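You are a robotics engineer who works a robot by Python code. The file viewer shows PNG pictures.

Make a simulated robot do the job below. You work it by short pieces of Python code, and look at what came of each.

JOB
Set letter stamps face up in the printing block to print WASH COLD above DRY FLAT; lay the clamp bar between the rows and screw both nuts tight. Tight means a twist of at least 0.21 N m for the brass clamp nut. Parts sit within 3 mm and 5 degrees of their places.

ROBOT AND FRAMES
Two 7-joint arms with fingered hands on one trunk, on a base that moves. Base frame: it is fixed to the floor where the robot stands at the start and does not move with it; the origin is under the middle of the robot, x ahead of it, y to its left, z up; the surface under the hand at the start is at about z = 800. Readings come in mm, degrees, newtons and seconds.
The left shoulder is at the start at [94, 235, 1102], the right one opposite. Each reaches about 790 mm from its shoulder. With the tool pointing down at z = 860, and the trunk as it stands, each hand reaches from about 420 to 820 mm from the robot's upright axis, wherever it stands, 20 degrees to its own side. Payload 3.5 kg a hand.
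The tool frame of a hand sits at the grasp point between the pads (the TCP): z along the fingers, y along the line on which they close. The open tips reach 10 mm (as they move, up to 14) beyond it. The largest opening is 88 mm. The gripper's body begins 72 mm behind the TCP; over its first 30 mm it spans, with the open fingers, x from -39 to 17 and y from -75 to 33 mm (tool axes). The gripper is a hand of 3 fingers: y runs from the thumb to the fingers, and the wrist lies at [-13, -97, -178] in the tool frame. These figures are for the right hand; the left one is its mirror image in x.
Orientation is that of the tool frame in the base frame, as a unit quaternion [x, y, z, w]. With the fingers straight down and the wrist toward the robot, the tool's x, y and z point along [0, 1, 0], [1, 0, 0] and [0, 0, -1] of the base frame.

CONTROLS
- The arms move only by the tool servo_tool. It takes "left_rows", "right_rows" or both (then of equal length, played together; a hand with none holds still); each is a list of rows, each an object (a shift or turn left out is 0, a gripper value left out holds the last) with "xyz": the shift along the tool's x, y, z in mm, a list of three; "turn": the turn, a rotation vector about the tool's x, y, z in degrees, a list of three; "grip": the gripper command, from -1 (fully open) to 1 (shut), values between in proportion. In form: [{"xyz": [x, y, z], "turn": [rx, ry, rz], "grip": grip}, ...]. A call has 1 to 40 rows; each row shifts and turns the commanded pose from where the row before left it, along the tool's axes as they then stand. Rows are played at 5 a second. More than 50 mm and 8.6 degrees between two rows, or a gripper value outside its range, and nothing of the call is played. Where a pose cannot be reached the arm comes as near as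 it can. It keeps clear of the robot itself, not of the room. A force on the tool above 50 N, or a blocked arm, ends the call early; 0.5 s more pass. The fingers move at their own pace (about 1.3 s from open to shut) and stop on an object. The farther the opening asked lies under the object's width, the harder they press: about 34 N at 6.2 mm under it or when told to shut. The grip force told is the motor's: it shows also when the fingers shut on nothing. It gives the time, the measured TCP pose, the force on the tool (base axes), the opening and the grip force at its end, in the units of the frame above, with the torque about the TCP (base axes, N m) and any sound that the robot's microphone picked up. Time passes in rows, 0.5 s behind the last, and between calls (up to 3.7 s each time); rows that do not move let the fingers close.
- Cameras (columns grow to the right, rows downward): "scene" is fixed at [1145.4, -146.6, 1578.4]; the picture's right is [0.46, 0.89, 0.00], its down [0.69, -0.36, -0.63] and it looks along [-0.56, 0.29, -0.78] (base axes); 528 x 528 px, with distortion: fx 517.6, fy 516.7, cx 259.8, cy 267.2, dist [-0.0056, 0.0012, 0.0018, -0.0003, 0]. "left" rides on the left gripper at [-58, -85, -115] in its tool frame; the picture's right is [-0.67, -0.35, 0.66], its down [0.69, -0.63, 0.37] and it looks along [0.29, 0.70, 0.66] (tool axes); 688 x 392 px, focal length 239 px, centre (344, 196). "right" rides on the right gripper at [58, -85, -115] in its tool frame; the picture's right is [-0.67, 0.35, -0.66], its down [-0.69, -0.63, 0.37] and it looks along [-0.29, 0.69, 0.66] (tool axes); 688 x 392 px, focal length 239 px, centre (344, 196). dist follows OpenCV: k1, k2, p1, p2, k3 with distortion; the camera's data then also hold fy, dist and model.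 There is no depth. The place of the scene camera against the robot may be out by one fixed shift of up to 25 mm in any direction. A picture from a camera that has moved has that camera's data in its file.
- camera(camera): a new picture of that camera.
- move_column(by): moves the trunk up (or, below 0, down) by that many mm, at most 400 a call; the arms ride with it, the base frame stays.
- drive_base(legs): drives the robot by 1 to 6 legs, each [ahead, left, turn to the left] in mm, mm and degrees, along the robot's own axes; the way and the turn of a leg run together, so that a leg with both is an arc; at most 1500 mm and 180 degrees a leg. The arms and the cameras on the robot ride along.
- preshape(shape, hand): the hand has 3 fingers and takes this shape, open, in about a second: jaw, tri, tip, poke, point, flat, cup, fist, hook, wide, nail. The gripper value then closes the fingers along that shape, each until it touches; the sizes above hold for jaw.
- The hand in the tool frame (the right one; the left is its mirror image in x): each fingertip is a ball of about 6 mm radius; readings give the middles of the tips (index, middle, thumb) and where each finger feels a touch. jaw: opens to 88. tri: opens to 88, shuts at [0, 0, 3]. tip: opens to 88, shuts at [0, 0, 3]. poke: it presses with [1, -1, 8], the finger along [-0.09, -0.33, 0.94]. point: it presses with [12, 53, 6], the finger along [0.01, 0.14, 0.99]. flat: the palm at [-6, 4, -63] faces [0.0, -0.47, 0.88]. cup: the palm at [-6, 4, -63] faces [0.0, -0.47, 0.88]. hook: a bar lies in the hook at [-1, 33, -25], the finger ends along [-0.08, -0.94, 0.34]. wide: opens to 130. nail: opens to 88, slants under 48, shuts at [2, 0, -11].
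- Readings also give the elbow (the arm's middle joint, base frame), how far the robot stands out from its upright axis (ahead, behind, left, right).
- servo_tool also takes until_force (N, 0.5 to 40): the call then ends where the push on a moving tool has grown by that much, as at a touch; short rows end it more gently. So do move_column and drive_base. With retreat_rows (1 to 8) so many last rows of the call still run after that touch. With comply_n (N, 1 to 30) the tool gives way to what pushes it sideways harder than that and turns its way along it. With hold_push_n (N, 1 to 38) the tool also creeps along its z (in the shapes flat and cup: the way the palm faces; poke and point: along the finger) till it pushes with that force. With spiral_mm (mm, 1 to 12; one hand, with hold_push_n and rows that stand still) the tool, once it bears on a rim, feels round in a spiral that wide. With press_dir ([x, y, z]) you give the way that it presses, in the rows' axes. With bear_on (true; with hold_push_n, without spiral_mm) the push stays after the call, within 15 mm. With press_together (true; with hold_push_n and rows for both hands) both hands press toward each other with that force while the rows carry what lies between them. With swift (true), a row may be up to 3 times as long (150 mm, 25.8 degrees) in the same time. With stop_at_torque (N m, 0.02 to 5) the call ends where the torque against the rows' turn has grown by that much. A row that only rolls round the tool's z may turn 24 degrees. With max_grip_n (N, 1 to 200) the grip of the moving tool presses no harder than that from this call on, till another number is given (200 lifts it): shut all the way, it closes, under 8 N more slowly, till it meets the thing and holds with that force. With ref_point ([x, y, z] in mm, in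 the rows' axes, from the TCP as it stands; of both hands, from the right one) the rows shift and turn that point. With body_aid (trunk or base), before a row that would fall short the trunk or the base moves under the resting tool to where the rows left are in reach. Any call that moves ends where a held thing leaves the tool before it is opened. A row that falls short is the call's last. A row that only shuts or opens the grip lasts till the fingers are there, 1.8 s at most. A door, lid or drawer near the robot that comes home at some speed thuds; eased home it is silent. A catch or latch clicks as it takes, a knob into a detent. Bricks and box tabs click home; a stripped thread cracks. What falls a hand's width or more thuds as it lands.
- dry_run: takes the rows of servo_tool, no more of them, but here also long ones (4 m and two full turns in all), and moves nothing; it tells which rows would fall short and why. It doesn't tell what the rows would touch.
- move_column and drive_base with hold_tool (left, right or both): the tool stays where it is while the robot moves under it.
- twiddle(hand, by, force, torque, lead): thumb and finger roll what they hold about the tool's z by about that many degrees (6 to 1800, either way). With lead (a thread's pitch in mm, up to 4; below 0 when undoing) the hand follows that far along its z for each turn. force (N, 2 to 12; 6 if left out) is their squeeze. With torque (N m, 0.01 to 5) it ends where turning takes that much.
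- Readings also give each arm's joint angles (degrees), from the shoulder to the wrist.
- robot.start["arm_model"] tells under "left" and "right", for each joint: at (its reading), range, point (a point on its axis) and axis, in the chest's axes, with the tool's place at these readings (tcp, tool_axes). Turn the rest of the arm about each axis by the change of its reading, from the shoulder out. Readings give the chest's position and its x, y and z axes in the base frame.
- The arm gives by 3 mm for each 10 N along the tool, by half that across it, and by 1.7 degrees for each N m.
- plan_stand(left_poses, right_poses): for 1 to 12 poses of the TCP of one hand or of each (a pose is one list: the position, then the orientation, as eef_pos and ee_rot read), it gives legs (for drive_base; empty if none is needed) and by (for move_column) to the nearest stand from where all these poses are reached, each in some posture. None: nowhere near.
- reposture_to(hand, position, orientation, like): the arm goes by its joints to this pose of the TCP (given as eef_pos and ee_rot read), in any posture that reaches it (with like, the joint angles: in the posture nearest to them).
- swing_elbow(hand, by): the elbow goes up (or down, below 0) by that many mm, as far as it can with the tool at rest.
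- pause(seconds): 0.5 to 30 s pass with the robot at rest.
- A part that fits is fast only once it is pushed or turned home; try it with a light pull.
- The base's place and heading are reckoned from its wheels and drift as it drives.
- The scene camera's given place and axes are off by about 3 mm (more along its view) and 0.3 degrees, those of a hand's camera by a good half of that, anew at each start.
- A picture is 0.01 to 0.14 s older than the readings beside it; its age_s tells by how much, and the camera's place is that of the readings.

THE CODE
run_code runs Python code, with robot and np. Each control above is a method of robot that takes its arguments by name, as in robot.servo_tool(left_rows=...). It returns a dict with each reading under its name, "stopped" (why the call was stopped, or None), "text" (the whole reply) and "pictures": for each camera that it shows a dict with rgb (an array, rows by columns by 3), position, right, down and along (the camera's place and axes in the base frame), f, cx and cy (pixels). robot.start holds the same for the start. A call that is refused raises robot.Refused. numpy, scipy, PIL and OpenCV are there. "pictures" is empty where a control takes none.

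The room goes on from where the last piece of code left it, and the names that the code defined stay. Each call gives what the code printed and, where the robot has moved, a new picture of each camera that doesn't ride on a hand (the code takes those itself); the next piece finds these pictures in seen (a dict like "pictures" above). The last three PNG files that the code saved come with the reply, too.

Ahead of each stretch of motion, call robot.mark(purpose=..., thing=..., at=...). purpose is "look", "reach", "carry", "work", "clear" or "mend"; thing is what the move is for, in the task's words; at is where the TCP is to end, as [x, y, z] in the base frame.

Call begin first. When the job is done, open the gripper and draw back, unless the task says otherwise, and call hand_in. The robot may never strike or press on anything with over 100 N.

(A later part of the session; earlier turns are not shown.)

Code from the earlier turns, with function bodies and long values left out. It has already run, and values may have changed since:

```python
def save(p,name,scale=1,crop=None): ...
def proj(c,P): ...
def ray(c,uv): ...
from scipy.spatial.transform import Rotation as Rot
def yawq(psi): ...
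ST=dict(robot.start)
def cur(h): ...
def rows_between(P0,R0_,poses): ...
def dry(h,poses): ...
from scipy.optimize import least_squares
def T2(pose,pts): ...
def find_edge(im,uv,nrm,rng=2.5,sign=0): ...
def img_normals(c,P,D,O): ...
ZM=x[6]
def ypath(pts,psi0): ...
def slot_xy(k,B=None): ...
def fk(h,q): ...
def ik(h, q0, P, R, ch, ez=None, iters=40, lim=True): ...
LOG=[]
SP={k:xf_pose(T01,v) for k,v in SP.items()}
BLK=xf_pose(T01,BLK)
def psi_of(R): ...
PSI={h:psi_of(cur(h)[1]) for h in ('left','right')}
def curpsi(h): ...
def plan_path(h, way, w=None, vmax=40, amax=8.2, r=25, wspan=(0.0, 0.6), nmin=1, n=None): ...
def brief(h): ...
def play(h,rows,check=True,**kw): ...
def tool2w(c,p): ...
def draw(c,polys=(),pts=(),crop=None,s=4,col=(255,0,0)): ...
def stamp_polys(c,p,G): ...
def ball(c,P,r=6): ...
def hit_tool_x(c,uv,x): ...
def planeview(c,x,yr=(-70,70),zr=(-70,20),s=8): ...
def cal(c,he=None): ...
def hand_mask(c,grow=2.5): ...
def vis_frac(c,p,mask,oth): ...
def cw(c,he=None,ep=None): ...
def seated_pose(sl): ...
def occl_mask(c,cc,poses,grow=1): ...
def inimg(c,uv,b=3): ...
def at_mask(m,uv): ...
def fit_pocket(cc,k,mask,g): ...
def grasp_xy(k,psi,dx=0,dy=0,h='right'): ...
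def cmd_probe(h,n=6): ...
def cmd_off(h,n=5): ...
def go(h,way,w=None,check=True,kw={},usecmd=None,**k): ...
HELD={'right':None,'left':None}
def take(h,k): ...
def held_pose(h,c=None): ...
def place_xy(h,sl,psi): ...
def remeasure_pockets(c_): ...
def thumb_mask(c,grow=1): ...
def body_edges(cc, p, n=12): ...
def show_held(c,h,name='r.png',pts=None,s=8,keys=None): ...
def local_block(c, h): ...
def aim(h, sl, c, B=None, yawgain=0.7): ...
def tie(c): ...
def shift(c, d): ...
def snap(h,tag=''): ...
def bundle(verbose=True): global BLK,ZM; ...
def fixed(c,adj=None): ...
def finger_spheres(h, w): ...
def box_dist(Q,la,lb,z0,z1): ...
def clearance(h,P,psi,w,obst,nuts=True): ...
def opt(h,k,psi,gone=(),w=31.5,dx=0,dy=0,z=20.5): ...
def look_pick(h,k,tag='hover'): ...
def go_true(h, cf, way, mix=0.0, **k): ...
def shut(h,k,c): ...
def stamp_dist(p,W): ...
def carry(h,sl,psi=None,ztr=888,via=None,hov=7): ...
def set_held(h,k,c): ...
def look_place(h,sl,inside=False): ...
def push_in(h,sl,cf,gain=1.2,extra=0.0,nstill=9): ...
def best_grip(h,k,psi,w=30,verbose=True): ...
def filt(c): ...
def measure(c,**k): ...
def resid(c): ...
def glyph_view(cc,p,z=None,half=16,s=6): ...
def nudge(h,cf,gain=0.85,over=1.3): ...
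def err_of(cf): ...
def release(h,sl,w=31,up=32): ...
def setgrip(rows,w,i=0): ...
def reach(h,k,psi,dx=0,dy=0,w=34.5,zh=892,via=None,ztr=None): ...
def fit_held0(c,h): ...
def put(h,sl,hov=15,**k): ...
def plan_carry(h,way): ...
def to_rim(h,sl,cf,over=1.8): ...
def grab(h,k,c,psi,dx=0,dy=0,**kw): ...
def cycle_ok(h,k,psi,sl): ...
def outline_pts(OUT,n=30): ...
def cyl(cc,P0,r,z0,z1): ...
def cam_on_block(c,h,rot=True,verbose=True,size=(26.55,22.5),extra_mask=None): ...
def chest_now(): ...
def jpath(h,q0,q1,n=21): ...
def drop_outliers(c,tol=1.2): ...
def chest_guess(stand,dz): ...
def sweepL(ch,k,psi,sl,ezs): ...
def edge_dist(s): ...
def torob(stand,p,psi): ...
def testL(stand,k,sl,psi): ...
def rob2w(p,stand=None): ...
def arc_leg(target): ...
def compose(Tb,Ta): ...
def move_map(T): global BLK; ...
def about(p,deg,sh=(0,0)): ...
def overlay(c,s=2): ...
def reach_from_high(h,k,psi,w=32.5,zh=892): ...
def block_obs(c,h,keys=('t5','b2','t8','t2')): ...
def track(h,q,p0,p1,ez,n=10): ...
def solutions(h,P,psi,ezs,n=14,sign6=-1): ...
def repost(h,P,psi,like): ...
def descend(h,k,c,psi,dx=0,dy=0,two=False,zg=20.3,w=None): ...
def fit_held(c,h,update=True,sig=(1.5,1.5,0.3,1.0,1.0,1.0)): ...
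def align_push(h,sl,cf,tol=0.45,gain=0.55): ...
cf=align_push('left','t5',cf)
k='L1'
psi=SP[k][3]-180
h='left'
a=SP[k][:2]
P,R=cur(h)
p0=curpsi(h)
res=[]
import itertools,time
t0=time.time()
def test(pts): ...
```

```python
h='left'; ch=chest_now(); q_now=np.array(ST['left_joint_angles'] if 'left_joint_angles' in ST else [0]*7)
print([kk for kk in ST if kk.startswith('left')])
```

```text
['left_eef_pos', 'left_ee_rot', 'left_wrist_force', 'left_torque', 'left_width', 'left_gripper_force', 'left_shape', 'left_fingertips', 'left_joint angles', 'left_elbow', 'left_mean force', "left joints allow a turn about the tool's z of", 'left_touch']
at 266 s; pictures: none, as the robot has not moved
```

```python
q_now=np.array(ST['left_joint angles'],float); print(q_now)
P,R=cur(h)
q_up,e,el=ik(h,q_now,np.r_[P[:2],905],R,ch); print(np.round(q_up),e,el)
PH=np.r_[grasp_xy(k,psi,0,0,h),892]
for s6 in (-1,1):
  sol=solutions(h,PH,psi,[950,1000,1050,1100,1140,1180,1220,1260],n=10,sign6=s6)
  for mg,ez,q,el in sol:
    jp=jpath(h,q_up,q)
    print(s6,ez,np.round(q),'margin %.0f'%mg,'elb',np.round(el),'dq',np.round(np.abs(q-q_up).max()),'minz %.0f camz %.0f tilt %.0f'%(jp[:,2].min(),jp[:,3].min(),jp[:,4].max()))
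```

```text
[ 110.5   61.3 -123.4   76.9   88.6  -52.6   99.7]
[ 114.   63. -123.   77.   94.  -56.   96.] 0.007724590238353812 [ 551.16074838  226.78710651 1200.32389444]
-1 1000 [  81.   14.   91.   93.  -57. -136.  136.] margin 28 elb [ 533.   84. 1000.] dq 213.0 minz 892 camz 1007 tilt 84
-1 1100 [ 101.   19.  113.   93.  -93. -105.  128.] margin 34 elb [ 546.   68. 1100.] dq 235.0 minz 892 camz 1007 tilt 111
-1 1140 [  35.  101.  -37.   91.  164. -145. -114.] margin 0 elb [ 441.  430. 1140.] dq 210.0 minz 821 camz 953 tilt 49
-1 1140 [ 108.   23.  121.   92. -106.  -95.  130.] margin 26 elb [ 547.   75. 1140.] dq 244.0 minz 892 camz 1007 tilt 120
-1 1180 [  95.  104. -107.   93.  156. -129. -129.] margin 8 elb [ 448.  415. 1179.] dq 224.0 minz 879 camz 988 tilt 56
-1 1220 [ -41.  127.   16.   86.  163. -112. -147.] margin 1 elb [ 456.  373. 1220.] dq 242.0 minz 760 camz 902 tilt 42
-1 1220 [ 122.   35.  138.   92. -135.  -81.  142.] margin 9 elb [ 541.  120. 1220.] dq 261.0 minz 892 camz 1007 tilt 137
1 1000 [  81.   14.   91.   93.   22.  136. -146.] margin 26 elb [ 533.   84. 1000.] dq 242.0 minz 892 camz 1007 tilt 162
1 1100 [ 101.   19.  113.   93.   21.  105. -118.] margin 34 elb [ 546.   68. 1100.] dq 235.0 minz 892 camz 1007 tilt 168
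1 1140 [  35.  101.  -37.   91. -132.  145.  -50.] margin 19 elb [ 441.  430. 1140.] dq 226.0 minz 848 camz 917 tilt 48
1 1180 [  95.  104. -106.   93. -116.  129.  -41.] margin 35 elb [ 448.  415. 1179.] dq 210.0 minz 871 camz 968 tilt 45
1 1180 [115.  28. 129.  92.  10.  87. -97.] margin 18 elb [ 546.   92. 1180.] dq 252.0 minz 892 camz 1007 tilt 173
1 1220 [122.  35. 138.  92.  -1.  81. -84.] margin 9 elb [ 541.  120. 1220.] dq 261.0 minz 892 camz 1008 tilt 175
1 1220 [-41. 127.  16.  86. -90. 112. -40.] margin 20 elb [ 456.  373. 1220.] dq 184.0 minz 834 camz 885 tilt 46
at 266 s; pictures: none, as the robot has not moved
```

```python
def jposes(h,q0,q1,n):
    ch=chest_now(); out=[]
    for t in np.linspace(0,1,n+1):
        p,A,pts,_=fk(h,np.array(q0)*(1-t)+np.array(q1)*t); out.append((ch[1]@p+ch[0],Rot.from_matrix(ch[1]@A)))
    return out
qL,e,el=ik(h,[95,104,-107,93,156,-129,-129],PH,yawq(psi),ch,1180); print(np.round(qL),e)
qG,e,el=ik(h,qL,np.r_[PH[:2],831],yawq(psi),ch); print(np.round(qG),e,el)
for ez in (1100,1120,1140,1160,1180,1200):
    qq,e,el=ik(h,qG,np.r_[PH[:2],831],yawq(psi),ch,ez,iters=100); print(ez,np.round(qq),round(e,1),np.round(el))
JP=jposes(h,q_up,qL,12)
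for p,Rr in JP:
    z=Rr.apply([0,0,1]); y=Rr.apply([0,1,0]); print(np.round(p),np.round(z,2),round(np.degrees(np.arctan2(y[1],y[0]))))
print(dry(h,[(np.r_[P[:2],905],R)]+JP[1:]+[(np.r_[PH[:2],831],yawq(psi))]+JP[::-1])['text'][:400])
```

```text
[  96.  104. -107.   93.  156. -129. -129.] 0.02956164429846808
[  88.   99. -109.   90.  148. -113. -139.] 0.06616915991697285 [ 467.96542154  402.39704    1163.04660946]
1100 [  29.   94.  -36.   89.  152. -137. -120.] 0.1 [ 447.  430. 1100.]
1120 [  41.   97.  -52.   90.  150. -129. -126.] 0.0 [ 453.  424. 1120.]
1140 [  61.   99.  -76.   90.  149. -121. -132.] 0.1 [ 460.  415. 1141.]
1160 [  86.   99. -106.   90.  148. -114. -138.] 0.1 [ 467.  404. 1161.]
1180 [ 106.   96. -132.   90.  148. -107. -144.] 0.0 [ 475.  390. 1180.]
1200 [ 119.   92. -147.   89.  151.  -99. -150.] 22.5 [ 486.  369. 1201.]
[840.  46. 905.] [ 0.01  0.01 -1.  ] 7
[821.  92. 892.] [-0.1   0.22 -0.97] -3
[800. 136. 884.] [-0.17  0.42 -0.89] -13
[778. 177. 880.] [-0.21  0.59 -0.78] -24
[757. 214. 880.] [-0.19  0.71 -0.68] -38
[737. 247. 882.] [-0.12  0.79 -0.6 ] -59
[720. 277. 885.] [-0.03  0.83 -0.56] -90
[703. 302. 886.] [ 0.08  0.81 -0.59] -121
[688. 322. 887.] [ 0.17  0.73 -0.66] -144
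[671. 338. 887.] [ 0.22  0.6  -0.77] -160
[653. 349. 887.] [ 0.21  0.43 -0.88] -174
[632. 357. 888.] [ 0.13  0.22 -0.97] 172
[609. 362. 892.] [-0. -0. -1.] 157
every row is in reach
left fingertips at the last pose, as now bent (base frame): [[863.0, 44.0, 902.0], [861.0, 58.0, 902.0], [819.0, 44.0, 902.0]]
at 266 s; pictures: scene
```

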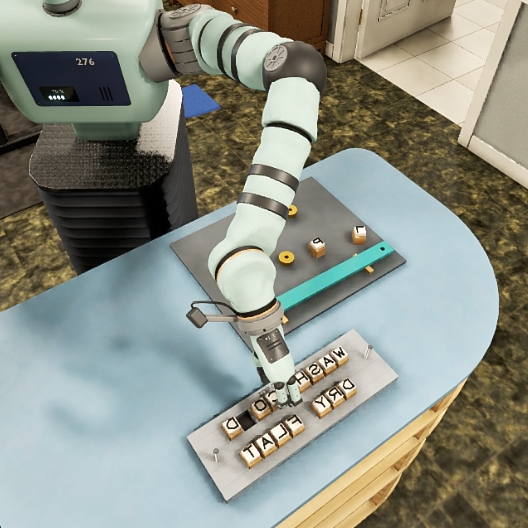

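```python
def split_tilt(Rr):
    z=Rr.apply([0,0,1]); ax=np.cross([0,0,-1],z); s=np.linalg.norm(ax); ang=np.arctan2(s,-z[2]); tv=ax/max(s,1e-9)*ang
    return tv,psi_of(Rot.from_rotvec(tv).inv()*Rr)
JP=jposes(h,q_up,qL,24); TV=np.array([split_tilt(r)[0] for p,r in JP]); PS=np.degrees(np.unwrap(np.radians([split_tilt(r)[1] for p,r in JP]))); XY=np.array([p[:2] for p,r in JP])
print(np.round(PS)); 
def lean_poses(s,z0=905,z1=905,idx=range(0,25,2)):
    return [(np.r_[XY[i],z0+(z1-z0)*i/24],Rot.from_rotvec(TV[i]*s)*yawq(PS[i])) for i in idx]
for s in (0.2,0.3,0.4,0.5,0.65,0.8):
    LP=lean_poses(s)
    print(s,dry(h,LP+[(np.r_[PH[:2],831],yawq(psi))]+LP[::-1])['text'].split('\n')[0][:160])
```

```text
[   7.    2.   -4.  -10.  -16.  -23.  -31.  -39.  -48.  -57.  -68.  -78.  -89. -100. -111. -122. -133. -143. -152. -162. -171. -179. -187. -195. -203.]
0.2 left hand would fall short: row 10, 11, 12, 13, 14, 15, 16, 17, 18, 19 (row 10: joint 5 at its end (1 is at the shoulder); short by 25.0 mm and 21.0 degrees; an
0.3 left hand would fall short: row 10, 11, 12, 13, 14, 17, 18, 19, 20 (row 10: joint 5 at its end (1 is at the shoulder); short by 14.0 mm and 13.0 degrees; anothe
0.4 every row is in reach
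0.5 every row is in reach
0.65 every row is in reach
0.8 every row is in reach
at 266 s; pictures: scene
```

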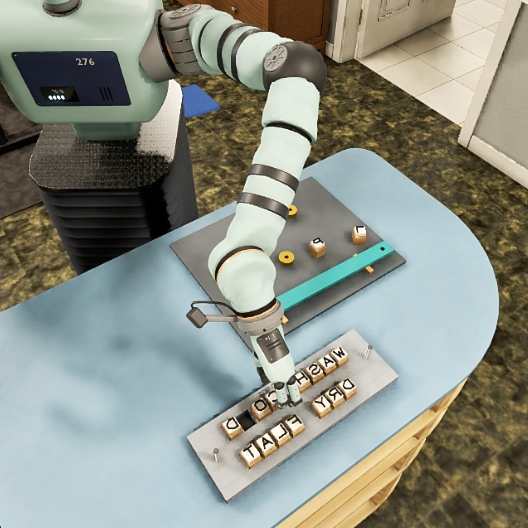

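```python
def pose_rows(h,poses,vmax=40,amax=8.2,w=None,start=None):
    # poses: dense list of (pos,Rot); eased rows along it, from the present pose
    P,R=start or cur(h); ps=[(P,R)]+list(poses)
    cost=np.array([max(np.linalg.norm(b[0]-a[0])/vmax,np.degrees((b[1]*a[1].inv()).magnitude())/amax)+1e-9 for a,b in zip(ps[:-1],ps[1:])]); s=np.r_[0,np.cumsum(cost)]
    n=1
    while True:
        v=np.minimum(np.minimum(np.arange(n)+1,n-np.arange(n))/2.5,1)
        if v.sum()>=s[-1]: break
        n+=1
    ss=np.cumsum(v)/v.sum()*s[-1]; out=[]
    for x in ss:
        i=min(np.searchsorted(s,x-1e-9)-1,len(cost)-1); i=max(i,0); f=(x-s[i])/cost[i]; a,b=ps[i],ps[i+1]
        out.append((a[0]*(1-f)+b[0]*f,Rot.from_rotvec((b[1]*a[1].inv()).as_rotvec()*f)*a[1],None))
    return rows_between(P,R,out)
P,R=cur(h); off=cmd_off(h); print(off)
zs=np.interp(np.arange(25),[0,1,2,4,7,20,24],[P[2]+8,P[2]+22,P[2]+32,905,910,905,892])
LP=[(np.r_[XY[i]+(PH[:2]-XY[-1])*i/24+(P[:2]-XY[0])*(1-i/24),zs[i]]-off*i/24,Rot.from_rotvec(TV[i]*0.55)*yawq(PS[i]+(psi-PS[-1])*i/24)) for i in range(25)]
LP[-1]=(LP[-1][0],yawq(psi))
rows=setgrip(pose_rows(h,LP),34.5,3); print(len(rows), robot.dry_run(left_rows=rows)['text'][:200])
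```

```text
[ 0.88065879  0.41328657 -0.36316766]
29 every row is in reach
left fingertips at the last pose, as now bent (base frame): [[591.0, 374.0, 889.0], [585.0, 361.0, 889.0], [629.0, 353.0, 889.0]]
at 266 s; pictures: scene
```

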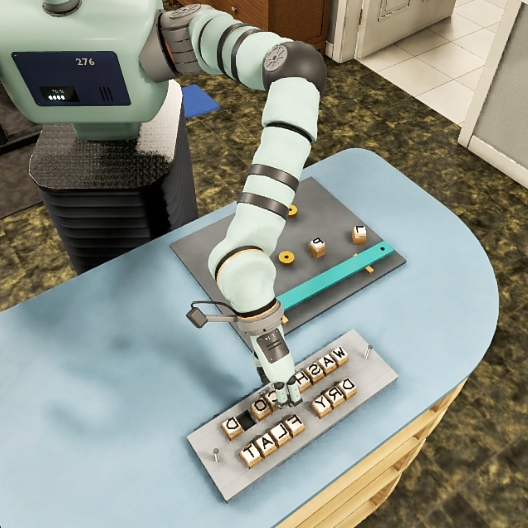

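```python
robot.mark(purpose='reach',thing='letter stamp L',at=[float(PH[0]),float(PH[1]),float(ZM+20.5)])
play(h,rows,check=False); PSI[h]=psi; print(curpsi(h))
c=look_pick(h,k)
```

```text
left t 272.6 stop None pos [607.8 362.3 892.1] psi 156.90 tilt [-0.29 -0.19] F [0.2, 0.7, 0.6] w 34.0 gf 0.0 q [  96  105 -106   94  157 -130 -128] elb [ 444  419 1180]
   | left joints allow a turn about the tool's z of: [60.0, -10.0]
-203.09727182259434
HE r [-0.39  0.33 -1.03  0.1   0.03 -0.07] l [-1.58  1.47  1.03  0.04  0.04  0.1 ] ZM 811.20 BLK [861.79  76.48 821.49   8.07] DIM [24.99 26.  ]
   left L1 hover 3 rms 0.47 adj [-0.48  0.52  0.58 -0.01  0.02  0.  ] read-true [-0.59  0.3   0.11] cmd-true [-0.63 -0.4   0.02]
['L1', 'P', 'E'] L1 [608.51 361.13 811.2  -23.29] in tool [ 0.41 -0.61 80.84]
at 273 s; pictures: scene, r.png
```

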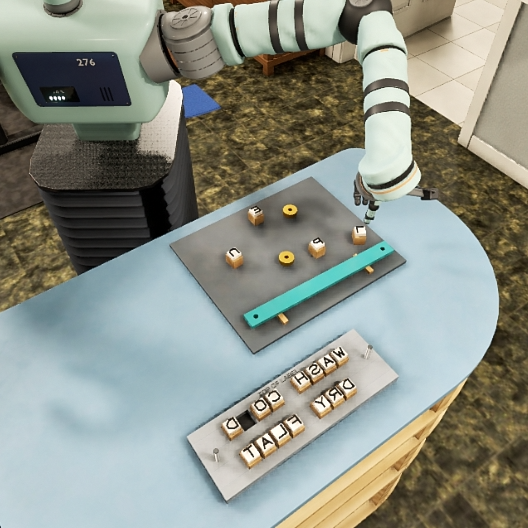

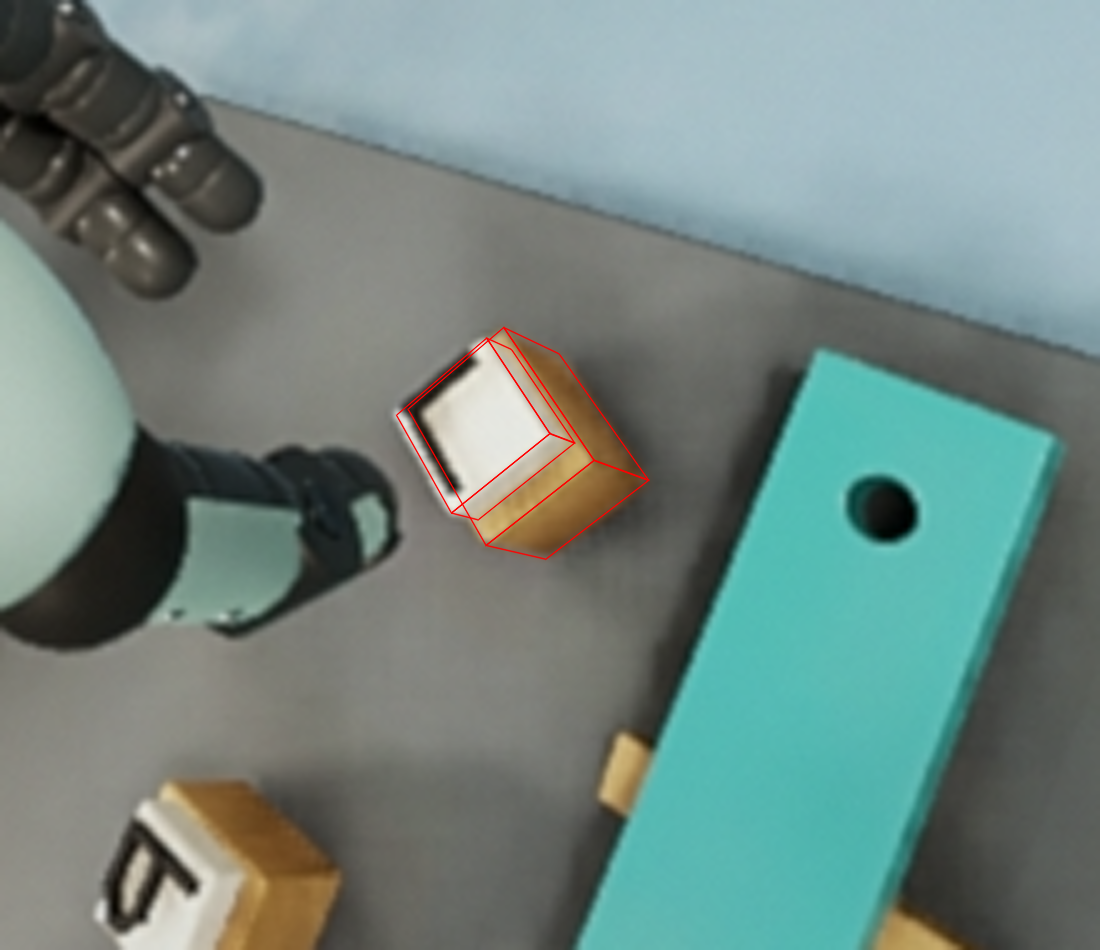

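```python
import cv2
def teal(c):
    hsv=cv2.cvtColor(c['rgb'],cv2.COLOR_RGB2HSV); return (hsv[...,0]>78)&(hsv[...,0]<94)&(hsv[...,1]>95)&(hsv[...,2]>60)
for i,l in enumerate(LOG):
    n=teal(l).sum()
    if n>1200: print(i,l['tag'],l['h'] if 'h' in l else l.get('hand'),n,'adj' in l)
```

```text
1  left 1933 True
2 T hover right 1402 True
21 F hover right 1787 True
22 F low right 2885 True
23 F open right 2976 True
24 F shut right 2733 False
40 H hover right 3097 True
41 H open right 3990 True
42 H shut right 4019 False
50 S open right 1708 True
51 S shut right 1710 False
57 D2 hover right 9632 True
58 D2 open right 6946 True
59 D2 shut right 6932 False
65 A2 hover right 13642 True
66 A2 open right 20996 True
67 A2 shut right 21018 False
82 W hover right 10971 True
83 W open right 14310 True
84 W shut right 14294 False
93 O open right 1971 True
94 O shut right 2023 False
99 park right 1603 True
114 D1 open left 1622 True
115 D1 shut left 1623 False
133 L1 hover left 8121 True
at 273 s; pictures: none, as the robot has not moved
```

```python
from PIL import Image
ids=[57,65,66,82,83,133]
ims=[LOG[i]['rgb'] for i in ids]
Image.fromarray(np.vstack([np.hstack(ims[0:2]),np.hstack(ims[2:4]),np.hstack(ims[4:6])])).save('m.png')
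print([LOG[i]['epoch'] for i in ids])
```

```text
[1, 1, 1, 1, 1, 2]
at 273 s; pictures: m.png
```

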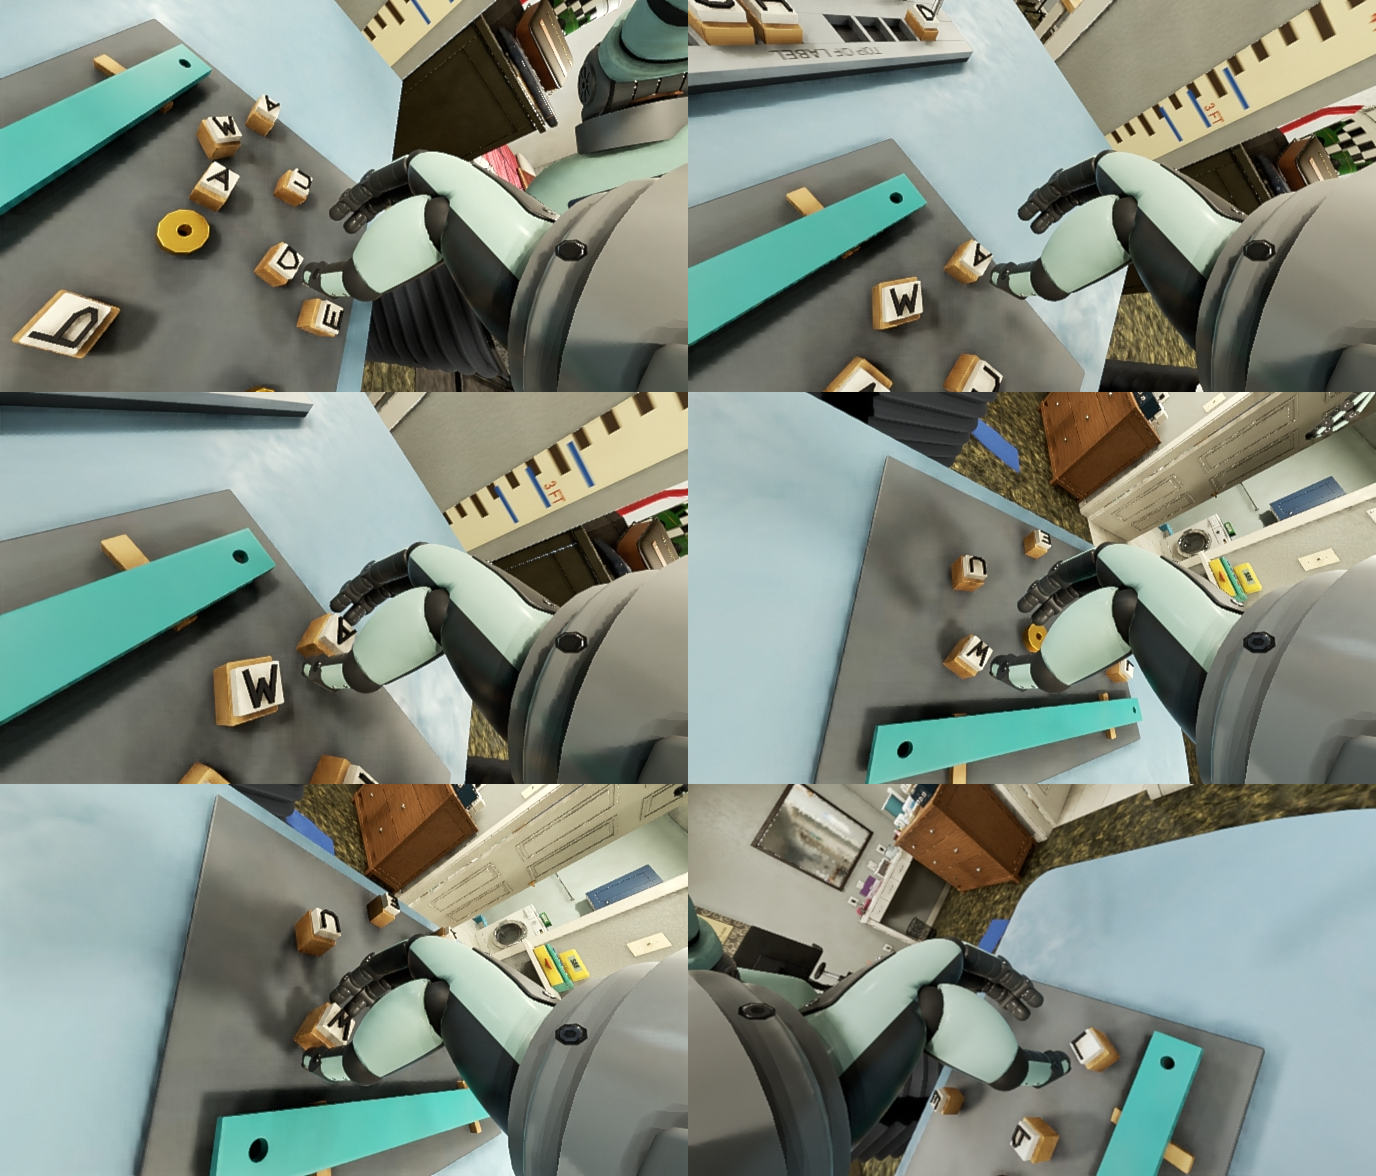

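```python
CB={i:cw(fixed(LOG[i])) for i in ids}
def tri2(obs):
    A=np.zeros((3,3)); b=np.zeros(3)
    for c,uv in obs:
        d=ray(c,np.array(uv,float)); d=d/np.linalg.norm(d); M=np.eye(3)-np.outer(d,d); A+=M; b+=M@c['position']
    return np.linalg.solve(A,b)
hr=tri2([(CB[65],(209,197)),(CB[66],(240,164)),(CB[82],(217,357)),(CB[83],(258,367)),(CB[57],(185,63))])
hl=tri2([(CB[133],(479,278)),(CB[82],(446,317))]); print(hr,hl,np.linalg.norm(hr-hl))
def bar_geo(B,n=40):
    # B: x,y,ztop,yaw, L,W,T,S,d ; bar frame: a across, b along
    L,W,T,S,d=B[4:9]; E=[]
    t=np.linspace(-.98,.98,n); ts=np.linspace(-.85,.85,8)
    for sa in (-1,1):
        for zz,nz in ((0,1),(-T,-1)): E.append((np.c_[np.full(n,sa*W/2),t*L/2,np.full(n,zz)],[0,1,0],[sa,0,0],[0,0,nz]))
    for sb in (-1,1):
        for zz,nz in ((0,1),(-T,-1)): E.append((np.c_[ts*W/2,np.full(8,sb*L/2),np.full(8,zz)],[1,0,0],[0,sb,0],[0,0,nz]))
    P=np.concatenate([e[0] for e in E]); D,N1,N2=[np.concatenate([np.tile(e[j],(len(e[0]),1)) for e in E]).astype(float) for j in (1,2,3)]
    th=np.linspace(0,2*np.pi,16,endpoint=False); cs=np.c_[np.cos(th),np.sin(th),0*th]
    Ph=np.concatenate([cs*d/2+[0,sb*S/2,0] for sb in (-1,1)]); Dh=np.tile(np.c_[-np.sin(th),np.cos(th),0*th],(2,1)); Oh=np.tile(cs,(2,1))
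    return P,D,N1,N2,Ph,Dh,Oh
def bar_obs(c,raw,B,rng=3,Rm=None):
    P,D,N1,N2,Ph,Dh,Oh=bar_geo(B); z=[0,0,0,B[3]]; Pw=T2(B[:4],P); v=c['position']-Pw
    f1=np.sum(T2(z,N1)*v,1)>0; f2=np.sum(T2(z,N2)*v,1)>0; sil=f1!=f2
    Pa=np.r_[Pw,T2(B[:4],Ph)]; Da=T2(z,np.r_[D,Dh]); Oa=T2(z,np.r_[N1+N2,Oh]); use=np.r_[sil,np.ones(len(Ph),bool)]
    front=(Pa-c['position'])@c['along']>25; uv,n=img_normals(c,Pa,Da,Oa); uv[~front]=-100
    off,mg,ok=find_edge(c['rgb'].astype(np.float32),uv,n,rng); ok=ok&use&front&(mg>20)&inimg(c,uv)&~at_mask(hand_mask(raw),uv)
    return uv+off[:,None]*n,n,ok
def bar_pts(B):
    g=bar_geo(B); return T2(B[:4],np.r_[g[0],g[4]])
d_=hl-hr; BAR=np.r_[(hl+hr)[:2]/2,hr[2],np.degrees(np.arctan2(d_[1],d_[0]))-90,320,30,8,290,9]
for it in range(5):
    OB={i:bar_obs(CB[i],LOG[i],BAR,4 if it<2 else 2) for i in ids}
    def f(B):
        Pa=bar_pts(B); return np.concatenate([np.sum((proj(CB[i],Pa)-OB[i][0])*OB[i][1],1)[OB[i][2]] for i in ids])
    s=least_squares(f,BAR,loss='soft_l1',f_scale=0.3); BAR=s.x; print(np.round(BAR,2),len(s.fun),np.std(s.fun).round(2))
def bar_polys(B):
    L,W,T,S,d=B[4:9]; th=np.linspace(0,2*np.pi,24,endpoint=False); cs=np.c_[np.cos(th),np.sin(th),0*th]
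    o=[]
    for zz in (0,-T):
        t=np.linspace(-1,1,30); o.append(T2(B[:4],np.r_[np.c_[np.full(30,-W/2),t*L/2,np.full(30,zz)],np.c_[np.full(30,W/2),-t*L/2,np.full(30,zz)]]))
    return o+[T2(B[:4],cs*d/2+[0,sb*S/2,0]) for sb in (-1,1)]
save(draw(CB[133],bar_polys(BAR),crop=(360,220,560,392),s=5),'r.png'); save(draw(CB[83],bar_polys(BAR),crop=(200,280,520,392),s=4),'l.png')
```

```text
[688.04600666  92.83035876 825.56249607] [658.8524159  380.94822323 825.68602098] 289.59313670712135
[673.46 236.98 825.34   5.76 322.4   28.86   2.32 289.34   8.6 ] 396 1.01
[673.46 236.85 825.18   5.75 323.11  29.    -0.19 289.23   8.65] 410 0.61
[673.46 236.86 825.18   5.74 323.08  29.01  -0.21 289.25   8.67] 411 0.32
[673.46 236.86 825.18   5.74 323.08  29.02  -0.21 289.25   8.67] 412 0.33
[673.46 236.86 825.18   5.74 323.08  29.02  -0.21 289.25   8.67] 412 0.33
at 273 s; pictures: r.png, l.png
```

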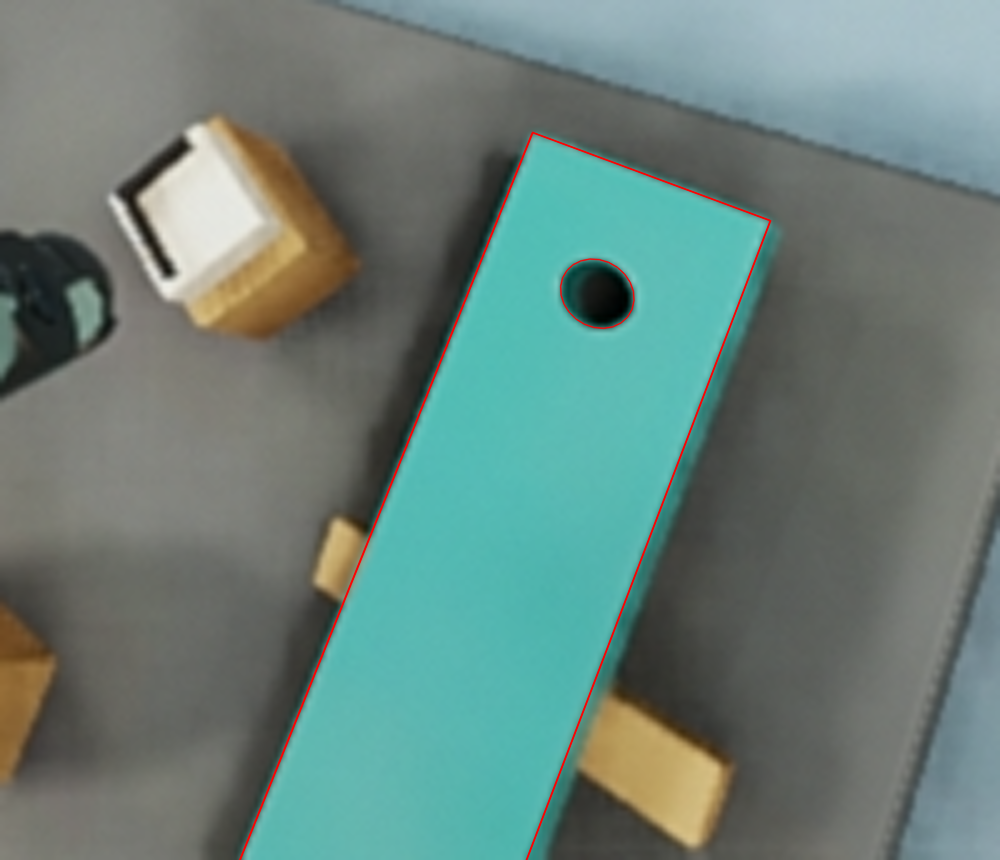

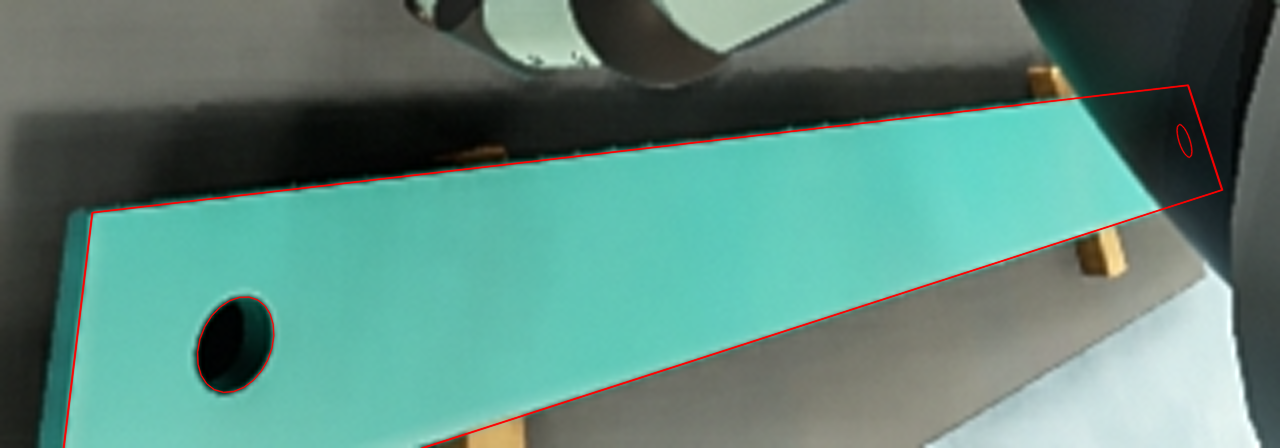

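```python
psi=SP[k][3]-180
ok=grab('left',k,c,psi,0,0); print(ok)
```

```text
left t 274.7 stop None pos [610.2 361.8 831.3] psi -203.00 tilt [-0.19 -0.13] F [-0.1, 0.0, 0.3] w 33.9 gf 0.0 q [  91   99 -112   91  148 -113 -139] elb [ 467  403 1162]
   | left joints allow a turn about the tool's z of: [60.0, -30.0]
HE r [-0.39  0.33 -1.04  0.1   0.03 -0.08] l [-1.59  1.45  1.04  0.03  0.04  0.1 ] ZM 811.22 BLK [861.76  76.5  821.5    8.07] DIM [24.99 26.  ]
   left L1 open 1 rms 0.06 adj [-0.51  0.96  1.05  0.   -0.01  0.  ] read-true [0.32 0.58 0.62] cmd-true [-1.06  0.77  0.9 ]
['P'] L1 [608.5  361.15 811.22 -23.29] in tool [ 0.53  1.19 19.46]
left t 275.8 stop None pos [610.2 362.1 831.2] psi -203.00 tilt [-0.19 -0.13] F [-0.2, 0.5, 0.1] w 23.8 gf 15.2 q [  91   99 -112   91  148 -113 -139] elb [ 467  403 1162]
   | left_mean force: [-0.15, 0.22, -0.25] | left_touch: [[-4.7, 14.3, 3.1], [8.9, 13.9, 3.4], [0.2, -11.5, 2.1]] | right_mean force: [-0.02, 0.08, 0.16] | left joints allow a turn about the tool's z of: [60.0, -30.0]
in tool at grasp [ 0.53  1.19 20.41]
True
at 276 s; pictures: scene, r.png
```

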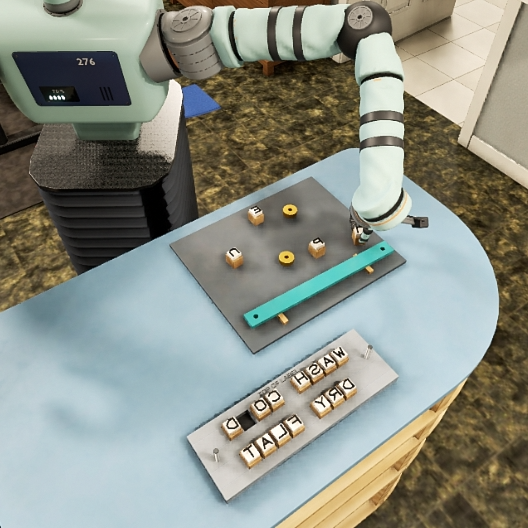

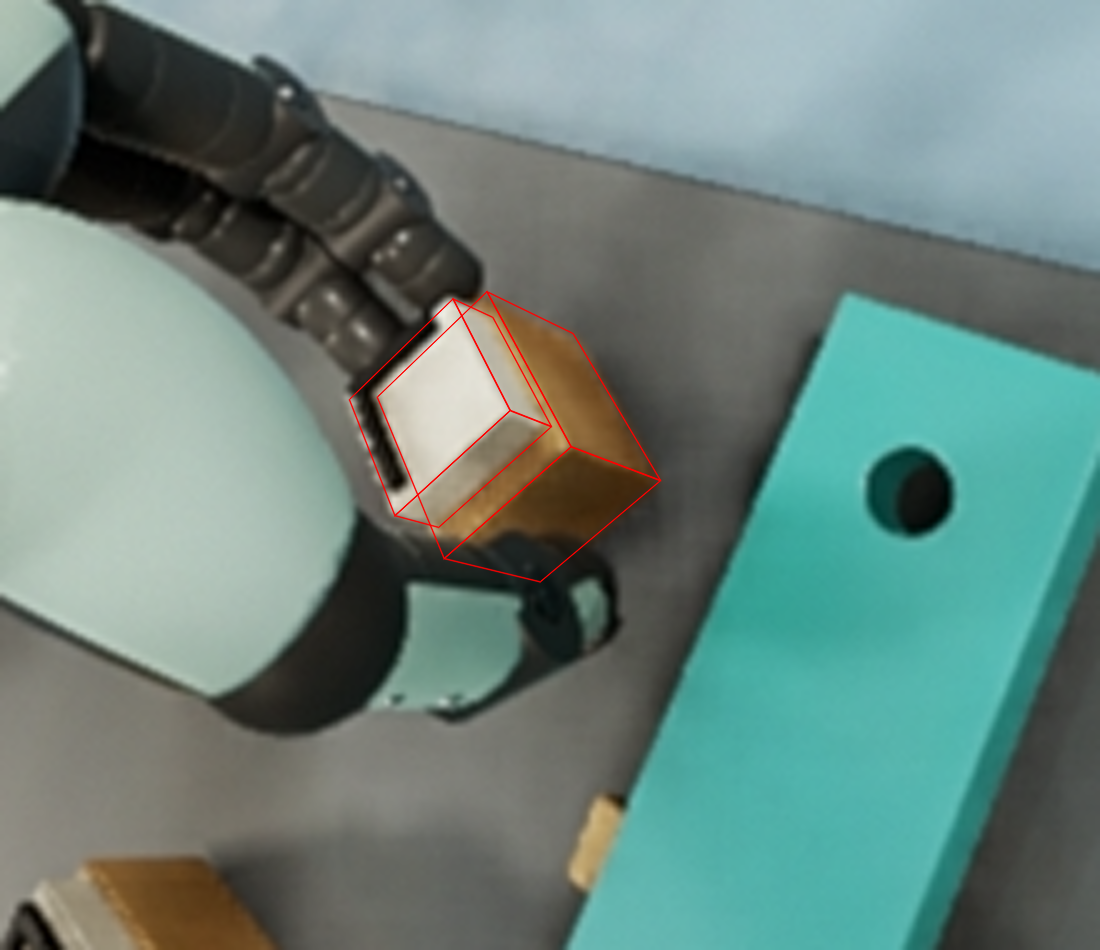

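```python
sl='t7'; P,R=cur(h); off=cmd_off(h); pb=BLK[3]; t_=place_xy(h,sl,pb); zt=BLK[2]+HELD[h]['p'][2]
LP=[(np.r_[P[:2],860],R)]
for j,i in enumerate(range(24,-1,-1)):
    f=j/24; z=np.interp(j,[0,2,5,18,22,24],[878,895,905,908,900,886])
    xy=XY[i]+(P[:2]-XY[-1])*(1-f)+(t_-XY[0])*f
    LP.append((np.r_[xy,z]-off*f,Rot.from_rotvec(TV[i]*0.55)*yawq(PS[i]+(curpsi(h)-PS[-1])*(1-f)+(pb-PS[0])*f)))
LP[-1]=(LP[-1][0],yawq(pb)); LP.append((np.r_[t_,zt+29]-off,yawq(pb)))
rows=pose_rows(h,LP)+[{'xyz':[0,0,7]}]; print(len(rows))
robot.mark(purpose='carry',thing='letter stamp L',at=[float(t_[0]),float(t_[1]),float(zt-10)])
play(h,rows); PSI[h]=pb; print(curpsi(h))
cf=look_place(h,sl)
```

```text
31
left t 283.0 stop None pos [846.1  -5.7 864.4] psi -351.97 tilt [0.32 0.02] F [0.0, -0.5, -0.4] w 21.5 gf 14.8 q [ 109   53 -121   69   94  -56  101] elb [ 558  179 1172]
   | left_touch: [[-5.1, 13.8, 3.2], [8.8, 13.3, 3.6], [-0.1, -11.5, 2.0]] | left joints allow a turn about the tool's z of: [90.0, -50.0]
8.026997565066225
held: ok [-0.95 -0.38  0.    2.67  1.68  0.15] n 22 12 5 rms 0.35 in tool [ 0.29  0.19 20.4 ] yaw-psi -177.76
foot - pocket [-2.26 -0.71] yaw err 2.15 foot over rim 22.5
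   n (3, 61) adj [ 0.07  0.45 -0.12] cmd-true [-0.7  -0.66  0.12]
at 283 s; pictures: scene, r.png
```

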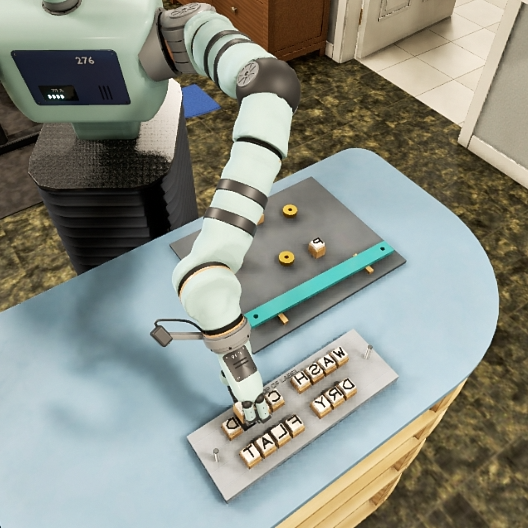

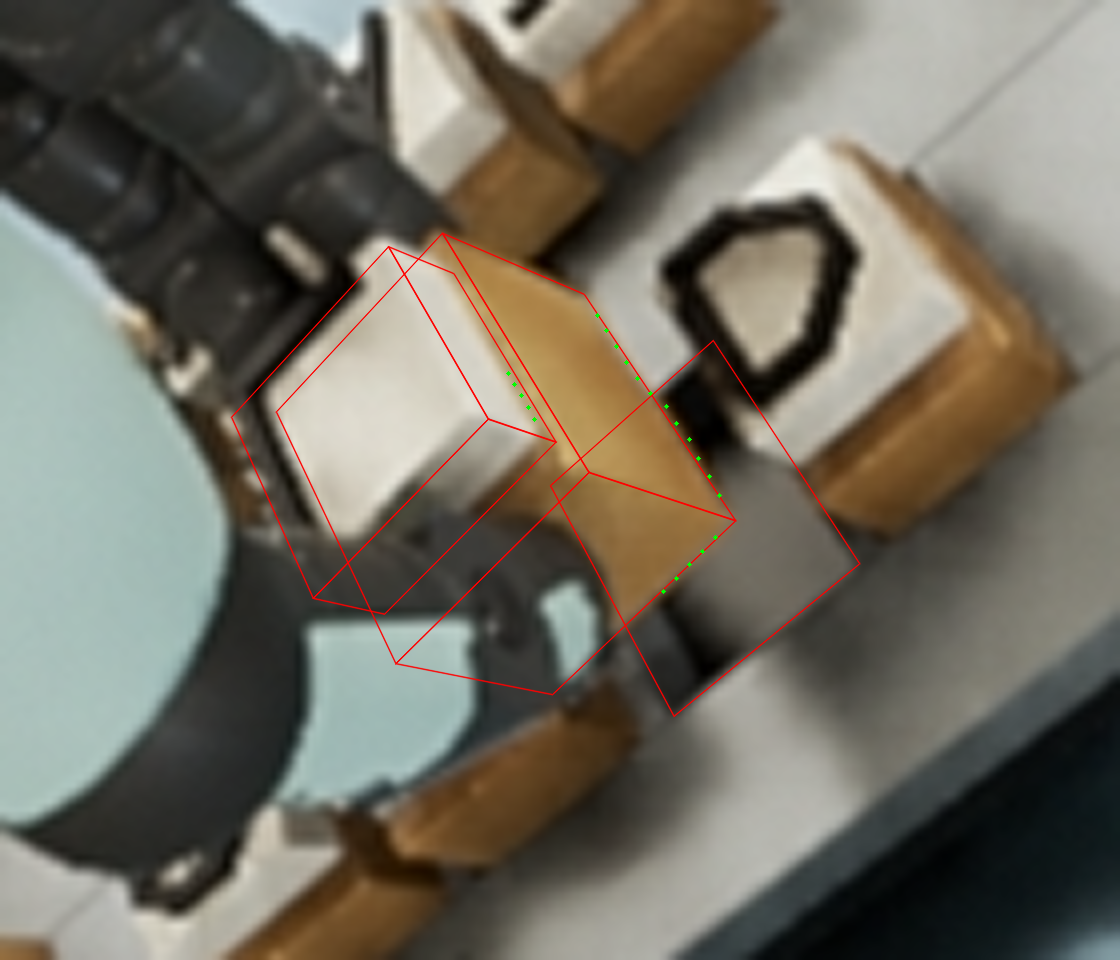

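```python
print(cf['aim']); cf['aim'][3]=6.8
cf=to_rim('left','t7',cf)
```

```text
[847.66173022  -4.53024307 841.8952524    6.52232549]
left t 283.9 stop None pos [846.9  -4.7 845. ] psi 6.49 tilt [-0.27  0.39] F [-0.5, 0.7, -1.0] w 21.5 gf 15.1 q [ 106   52 -120   66   93  -54   98] elb [ 562  174 1159]
   | left_touch: [[-5.2, 14.6, 2.7], [8.8, 13.4, 2.7], [0.2, -11.8, 2.5]] | left joints allow a turn about the tool's z of: [80.0, -50.0]
held: HIDDEN [-1.23  0.85  0.    0.17  0.19  0.05] n 22 0 6 rms 0.13 in tool [ 0.53  1.19 20.41] yaw-psi 179.74
foot - pocket [-0.03  0.01] yaw err 0.65 foot over rim 1.6
   n (0, 52) adj [-0.5   0.87 -1.46] cmd-true [-0.46 -0.05  0.29]
at 284 s; pictures: scene, r.png
```

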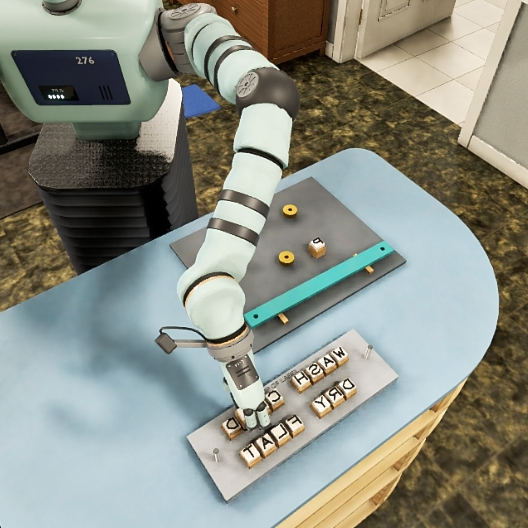

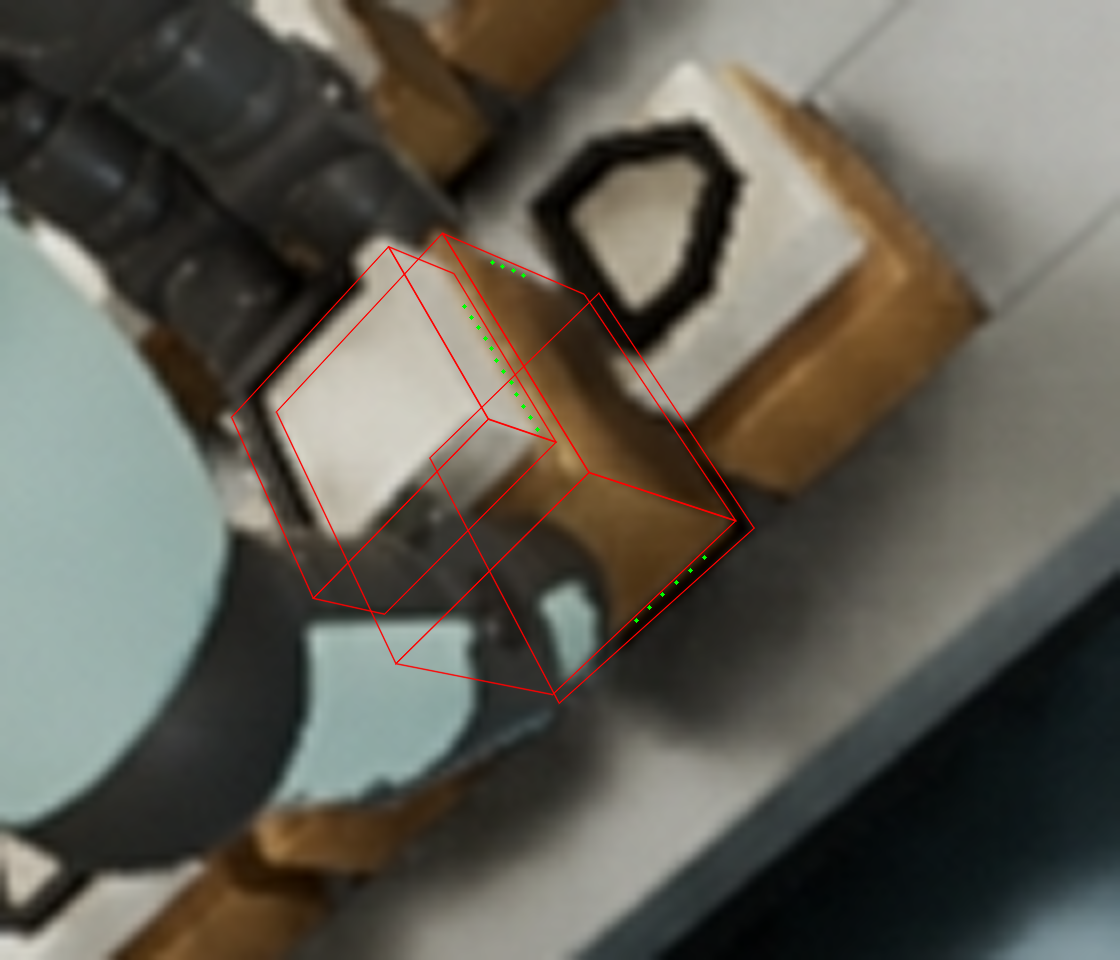

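```python
cf=align_push('left','t7',cf)
```

```text
left t 286.5 stop None pos [848.   -3.9 832.7] psi 6.49 tilt [-0.27  0.39] F [-1.3, -1.6, 3.2] w 22.2 gf 14.9 q [ 104   51 -120   65   92  -53   98] elb [ 566  172 1150]
   | left_mean force: [-0.13, -0.33, 0.58] | left_touch: [[-5.1, 13.0, 2.1], [8.8, 13.3, 3.7], [-0.6, -12.4, 2.0]] | right_mean force: [0.09, 0.13, 0.12] | left joints allow a turn about the tool's z of: [30.0, -50.0]
foot - pocket [ 0.58 -0.03] yaw err 0.71 foot over rim -10.7
   n (0, 52) adj [-0.49  0.28 -0.05] cmd-true [-0.74  0.49 -0.7 ]
SEATED
at 287 s; pictures: scene, r.png
```

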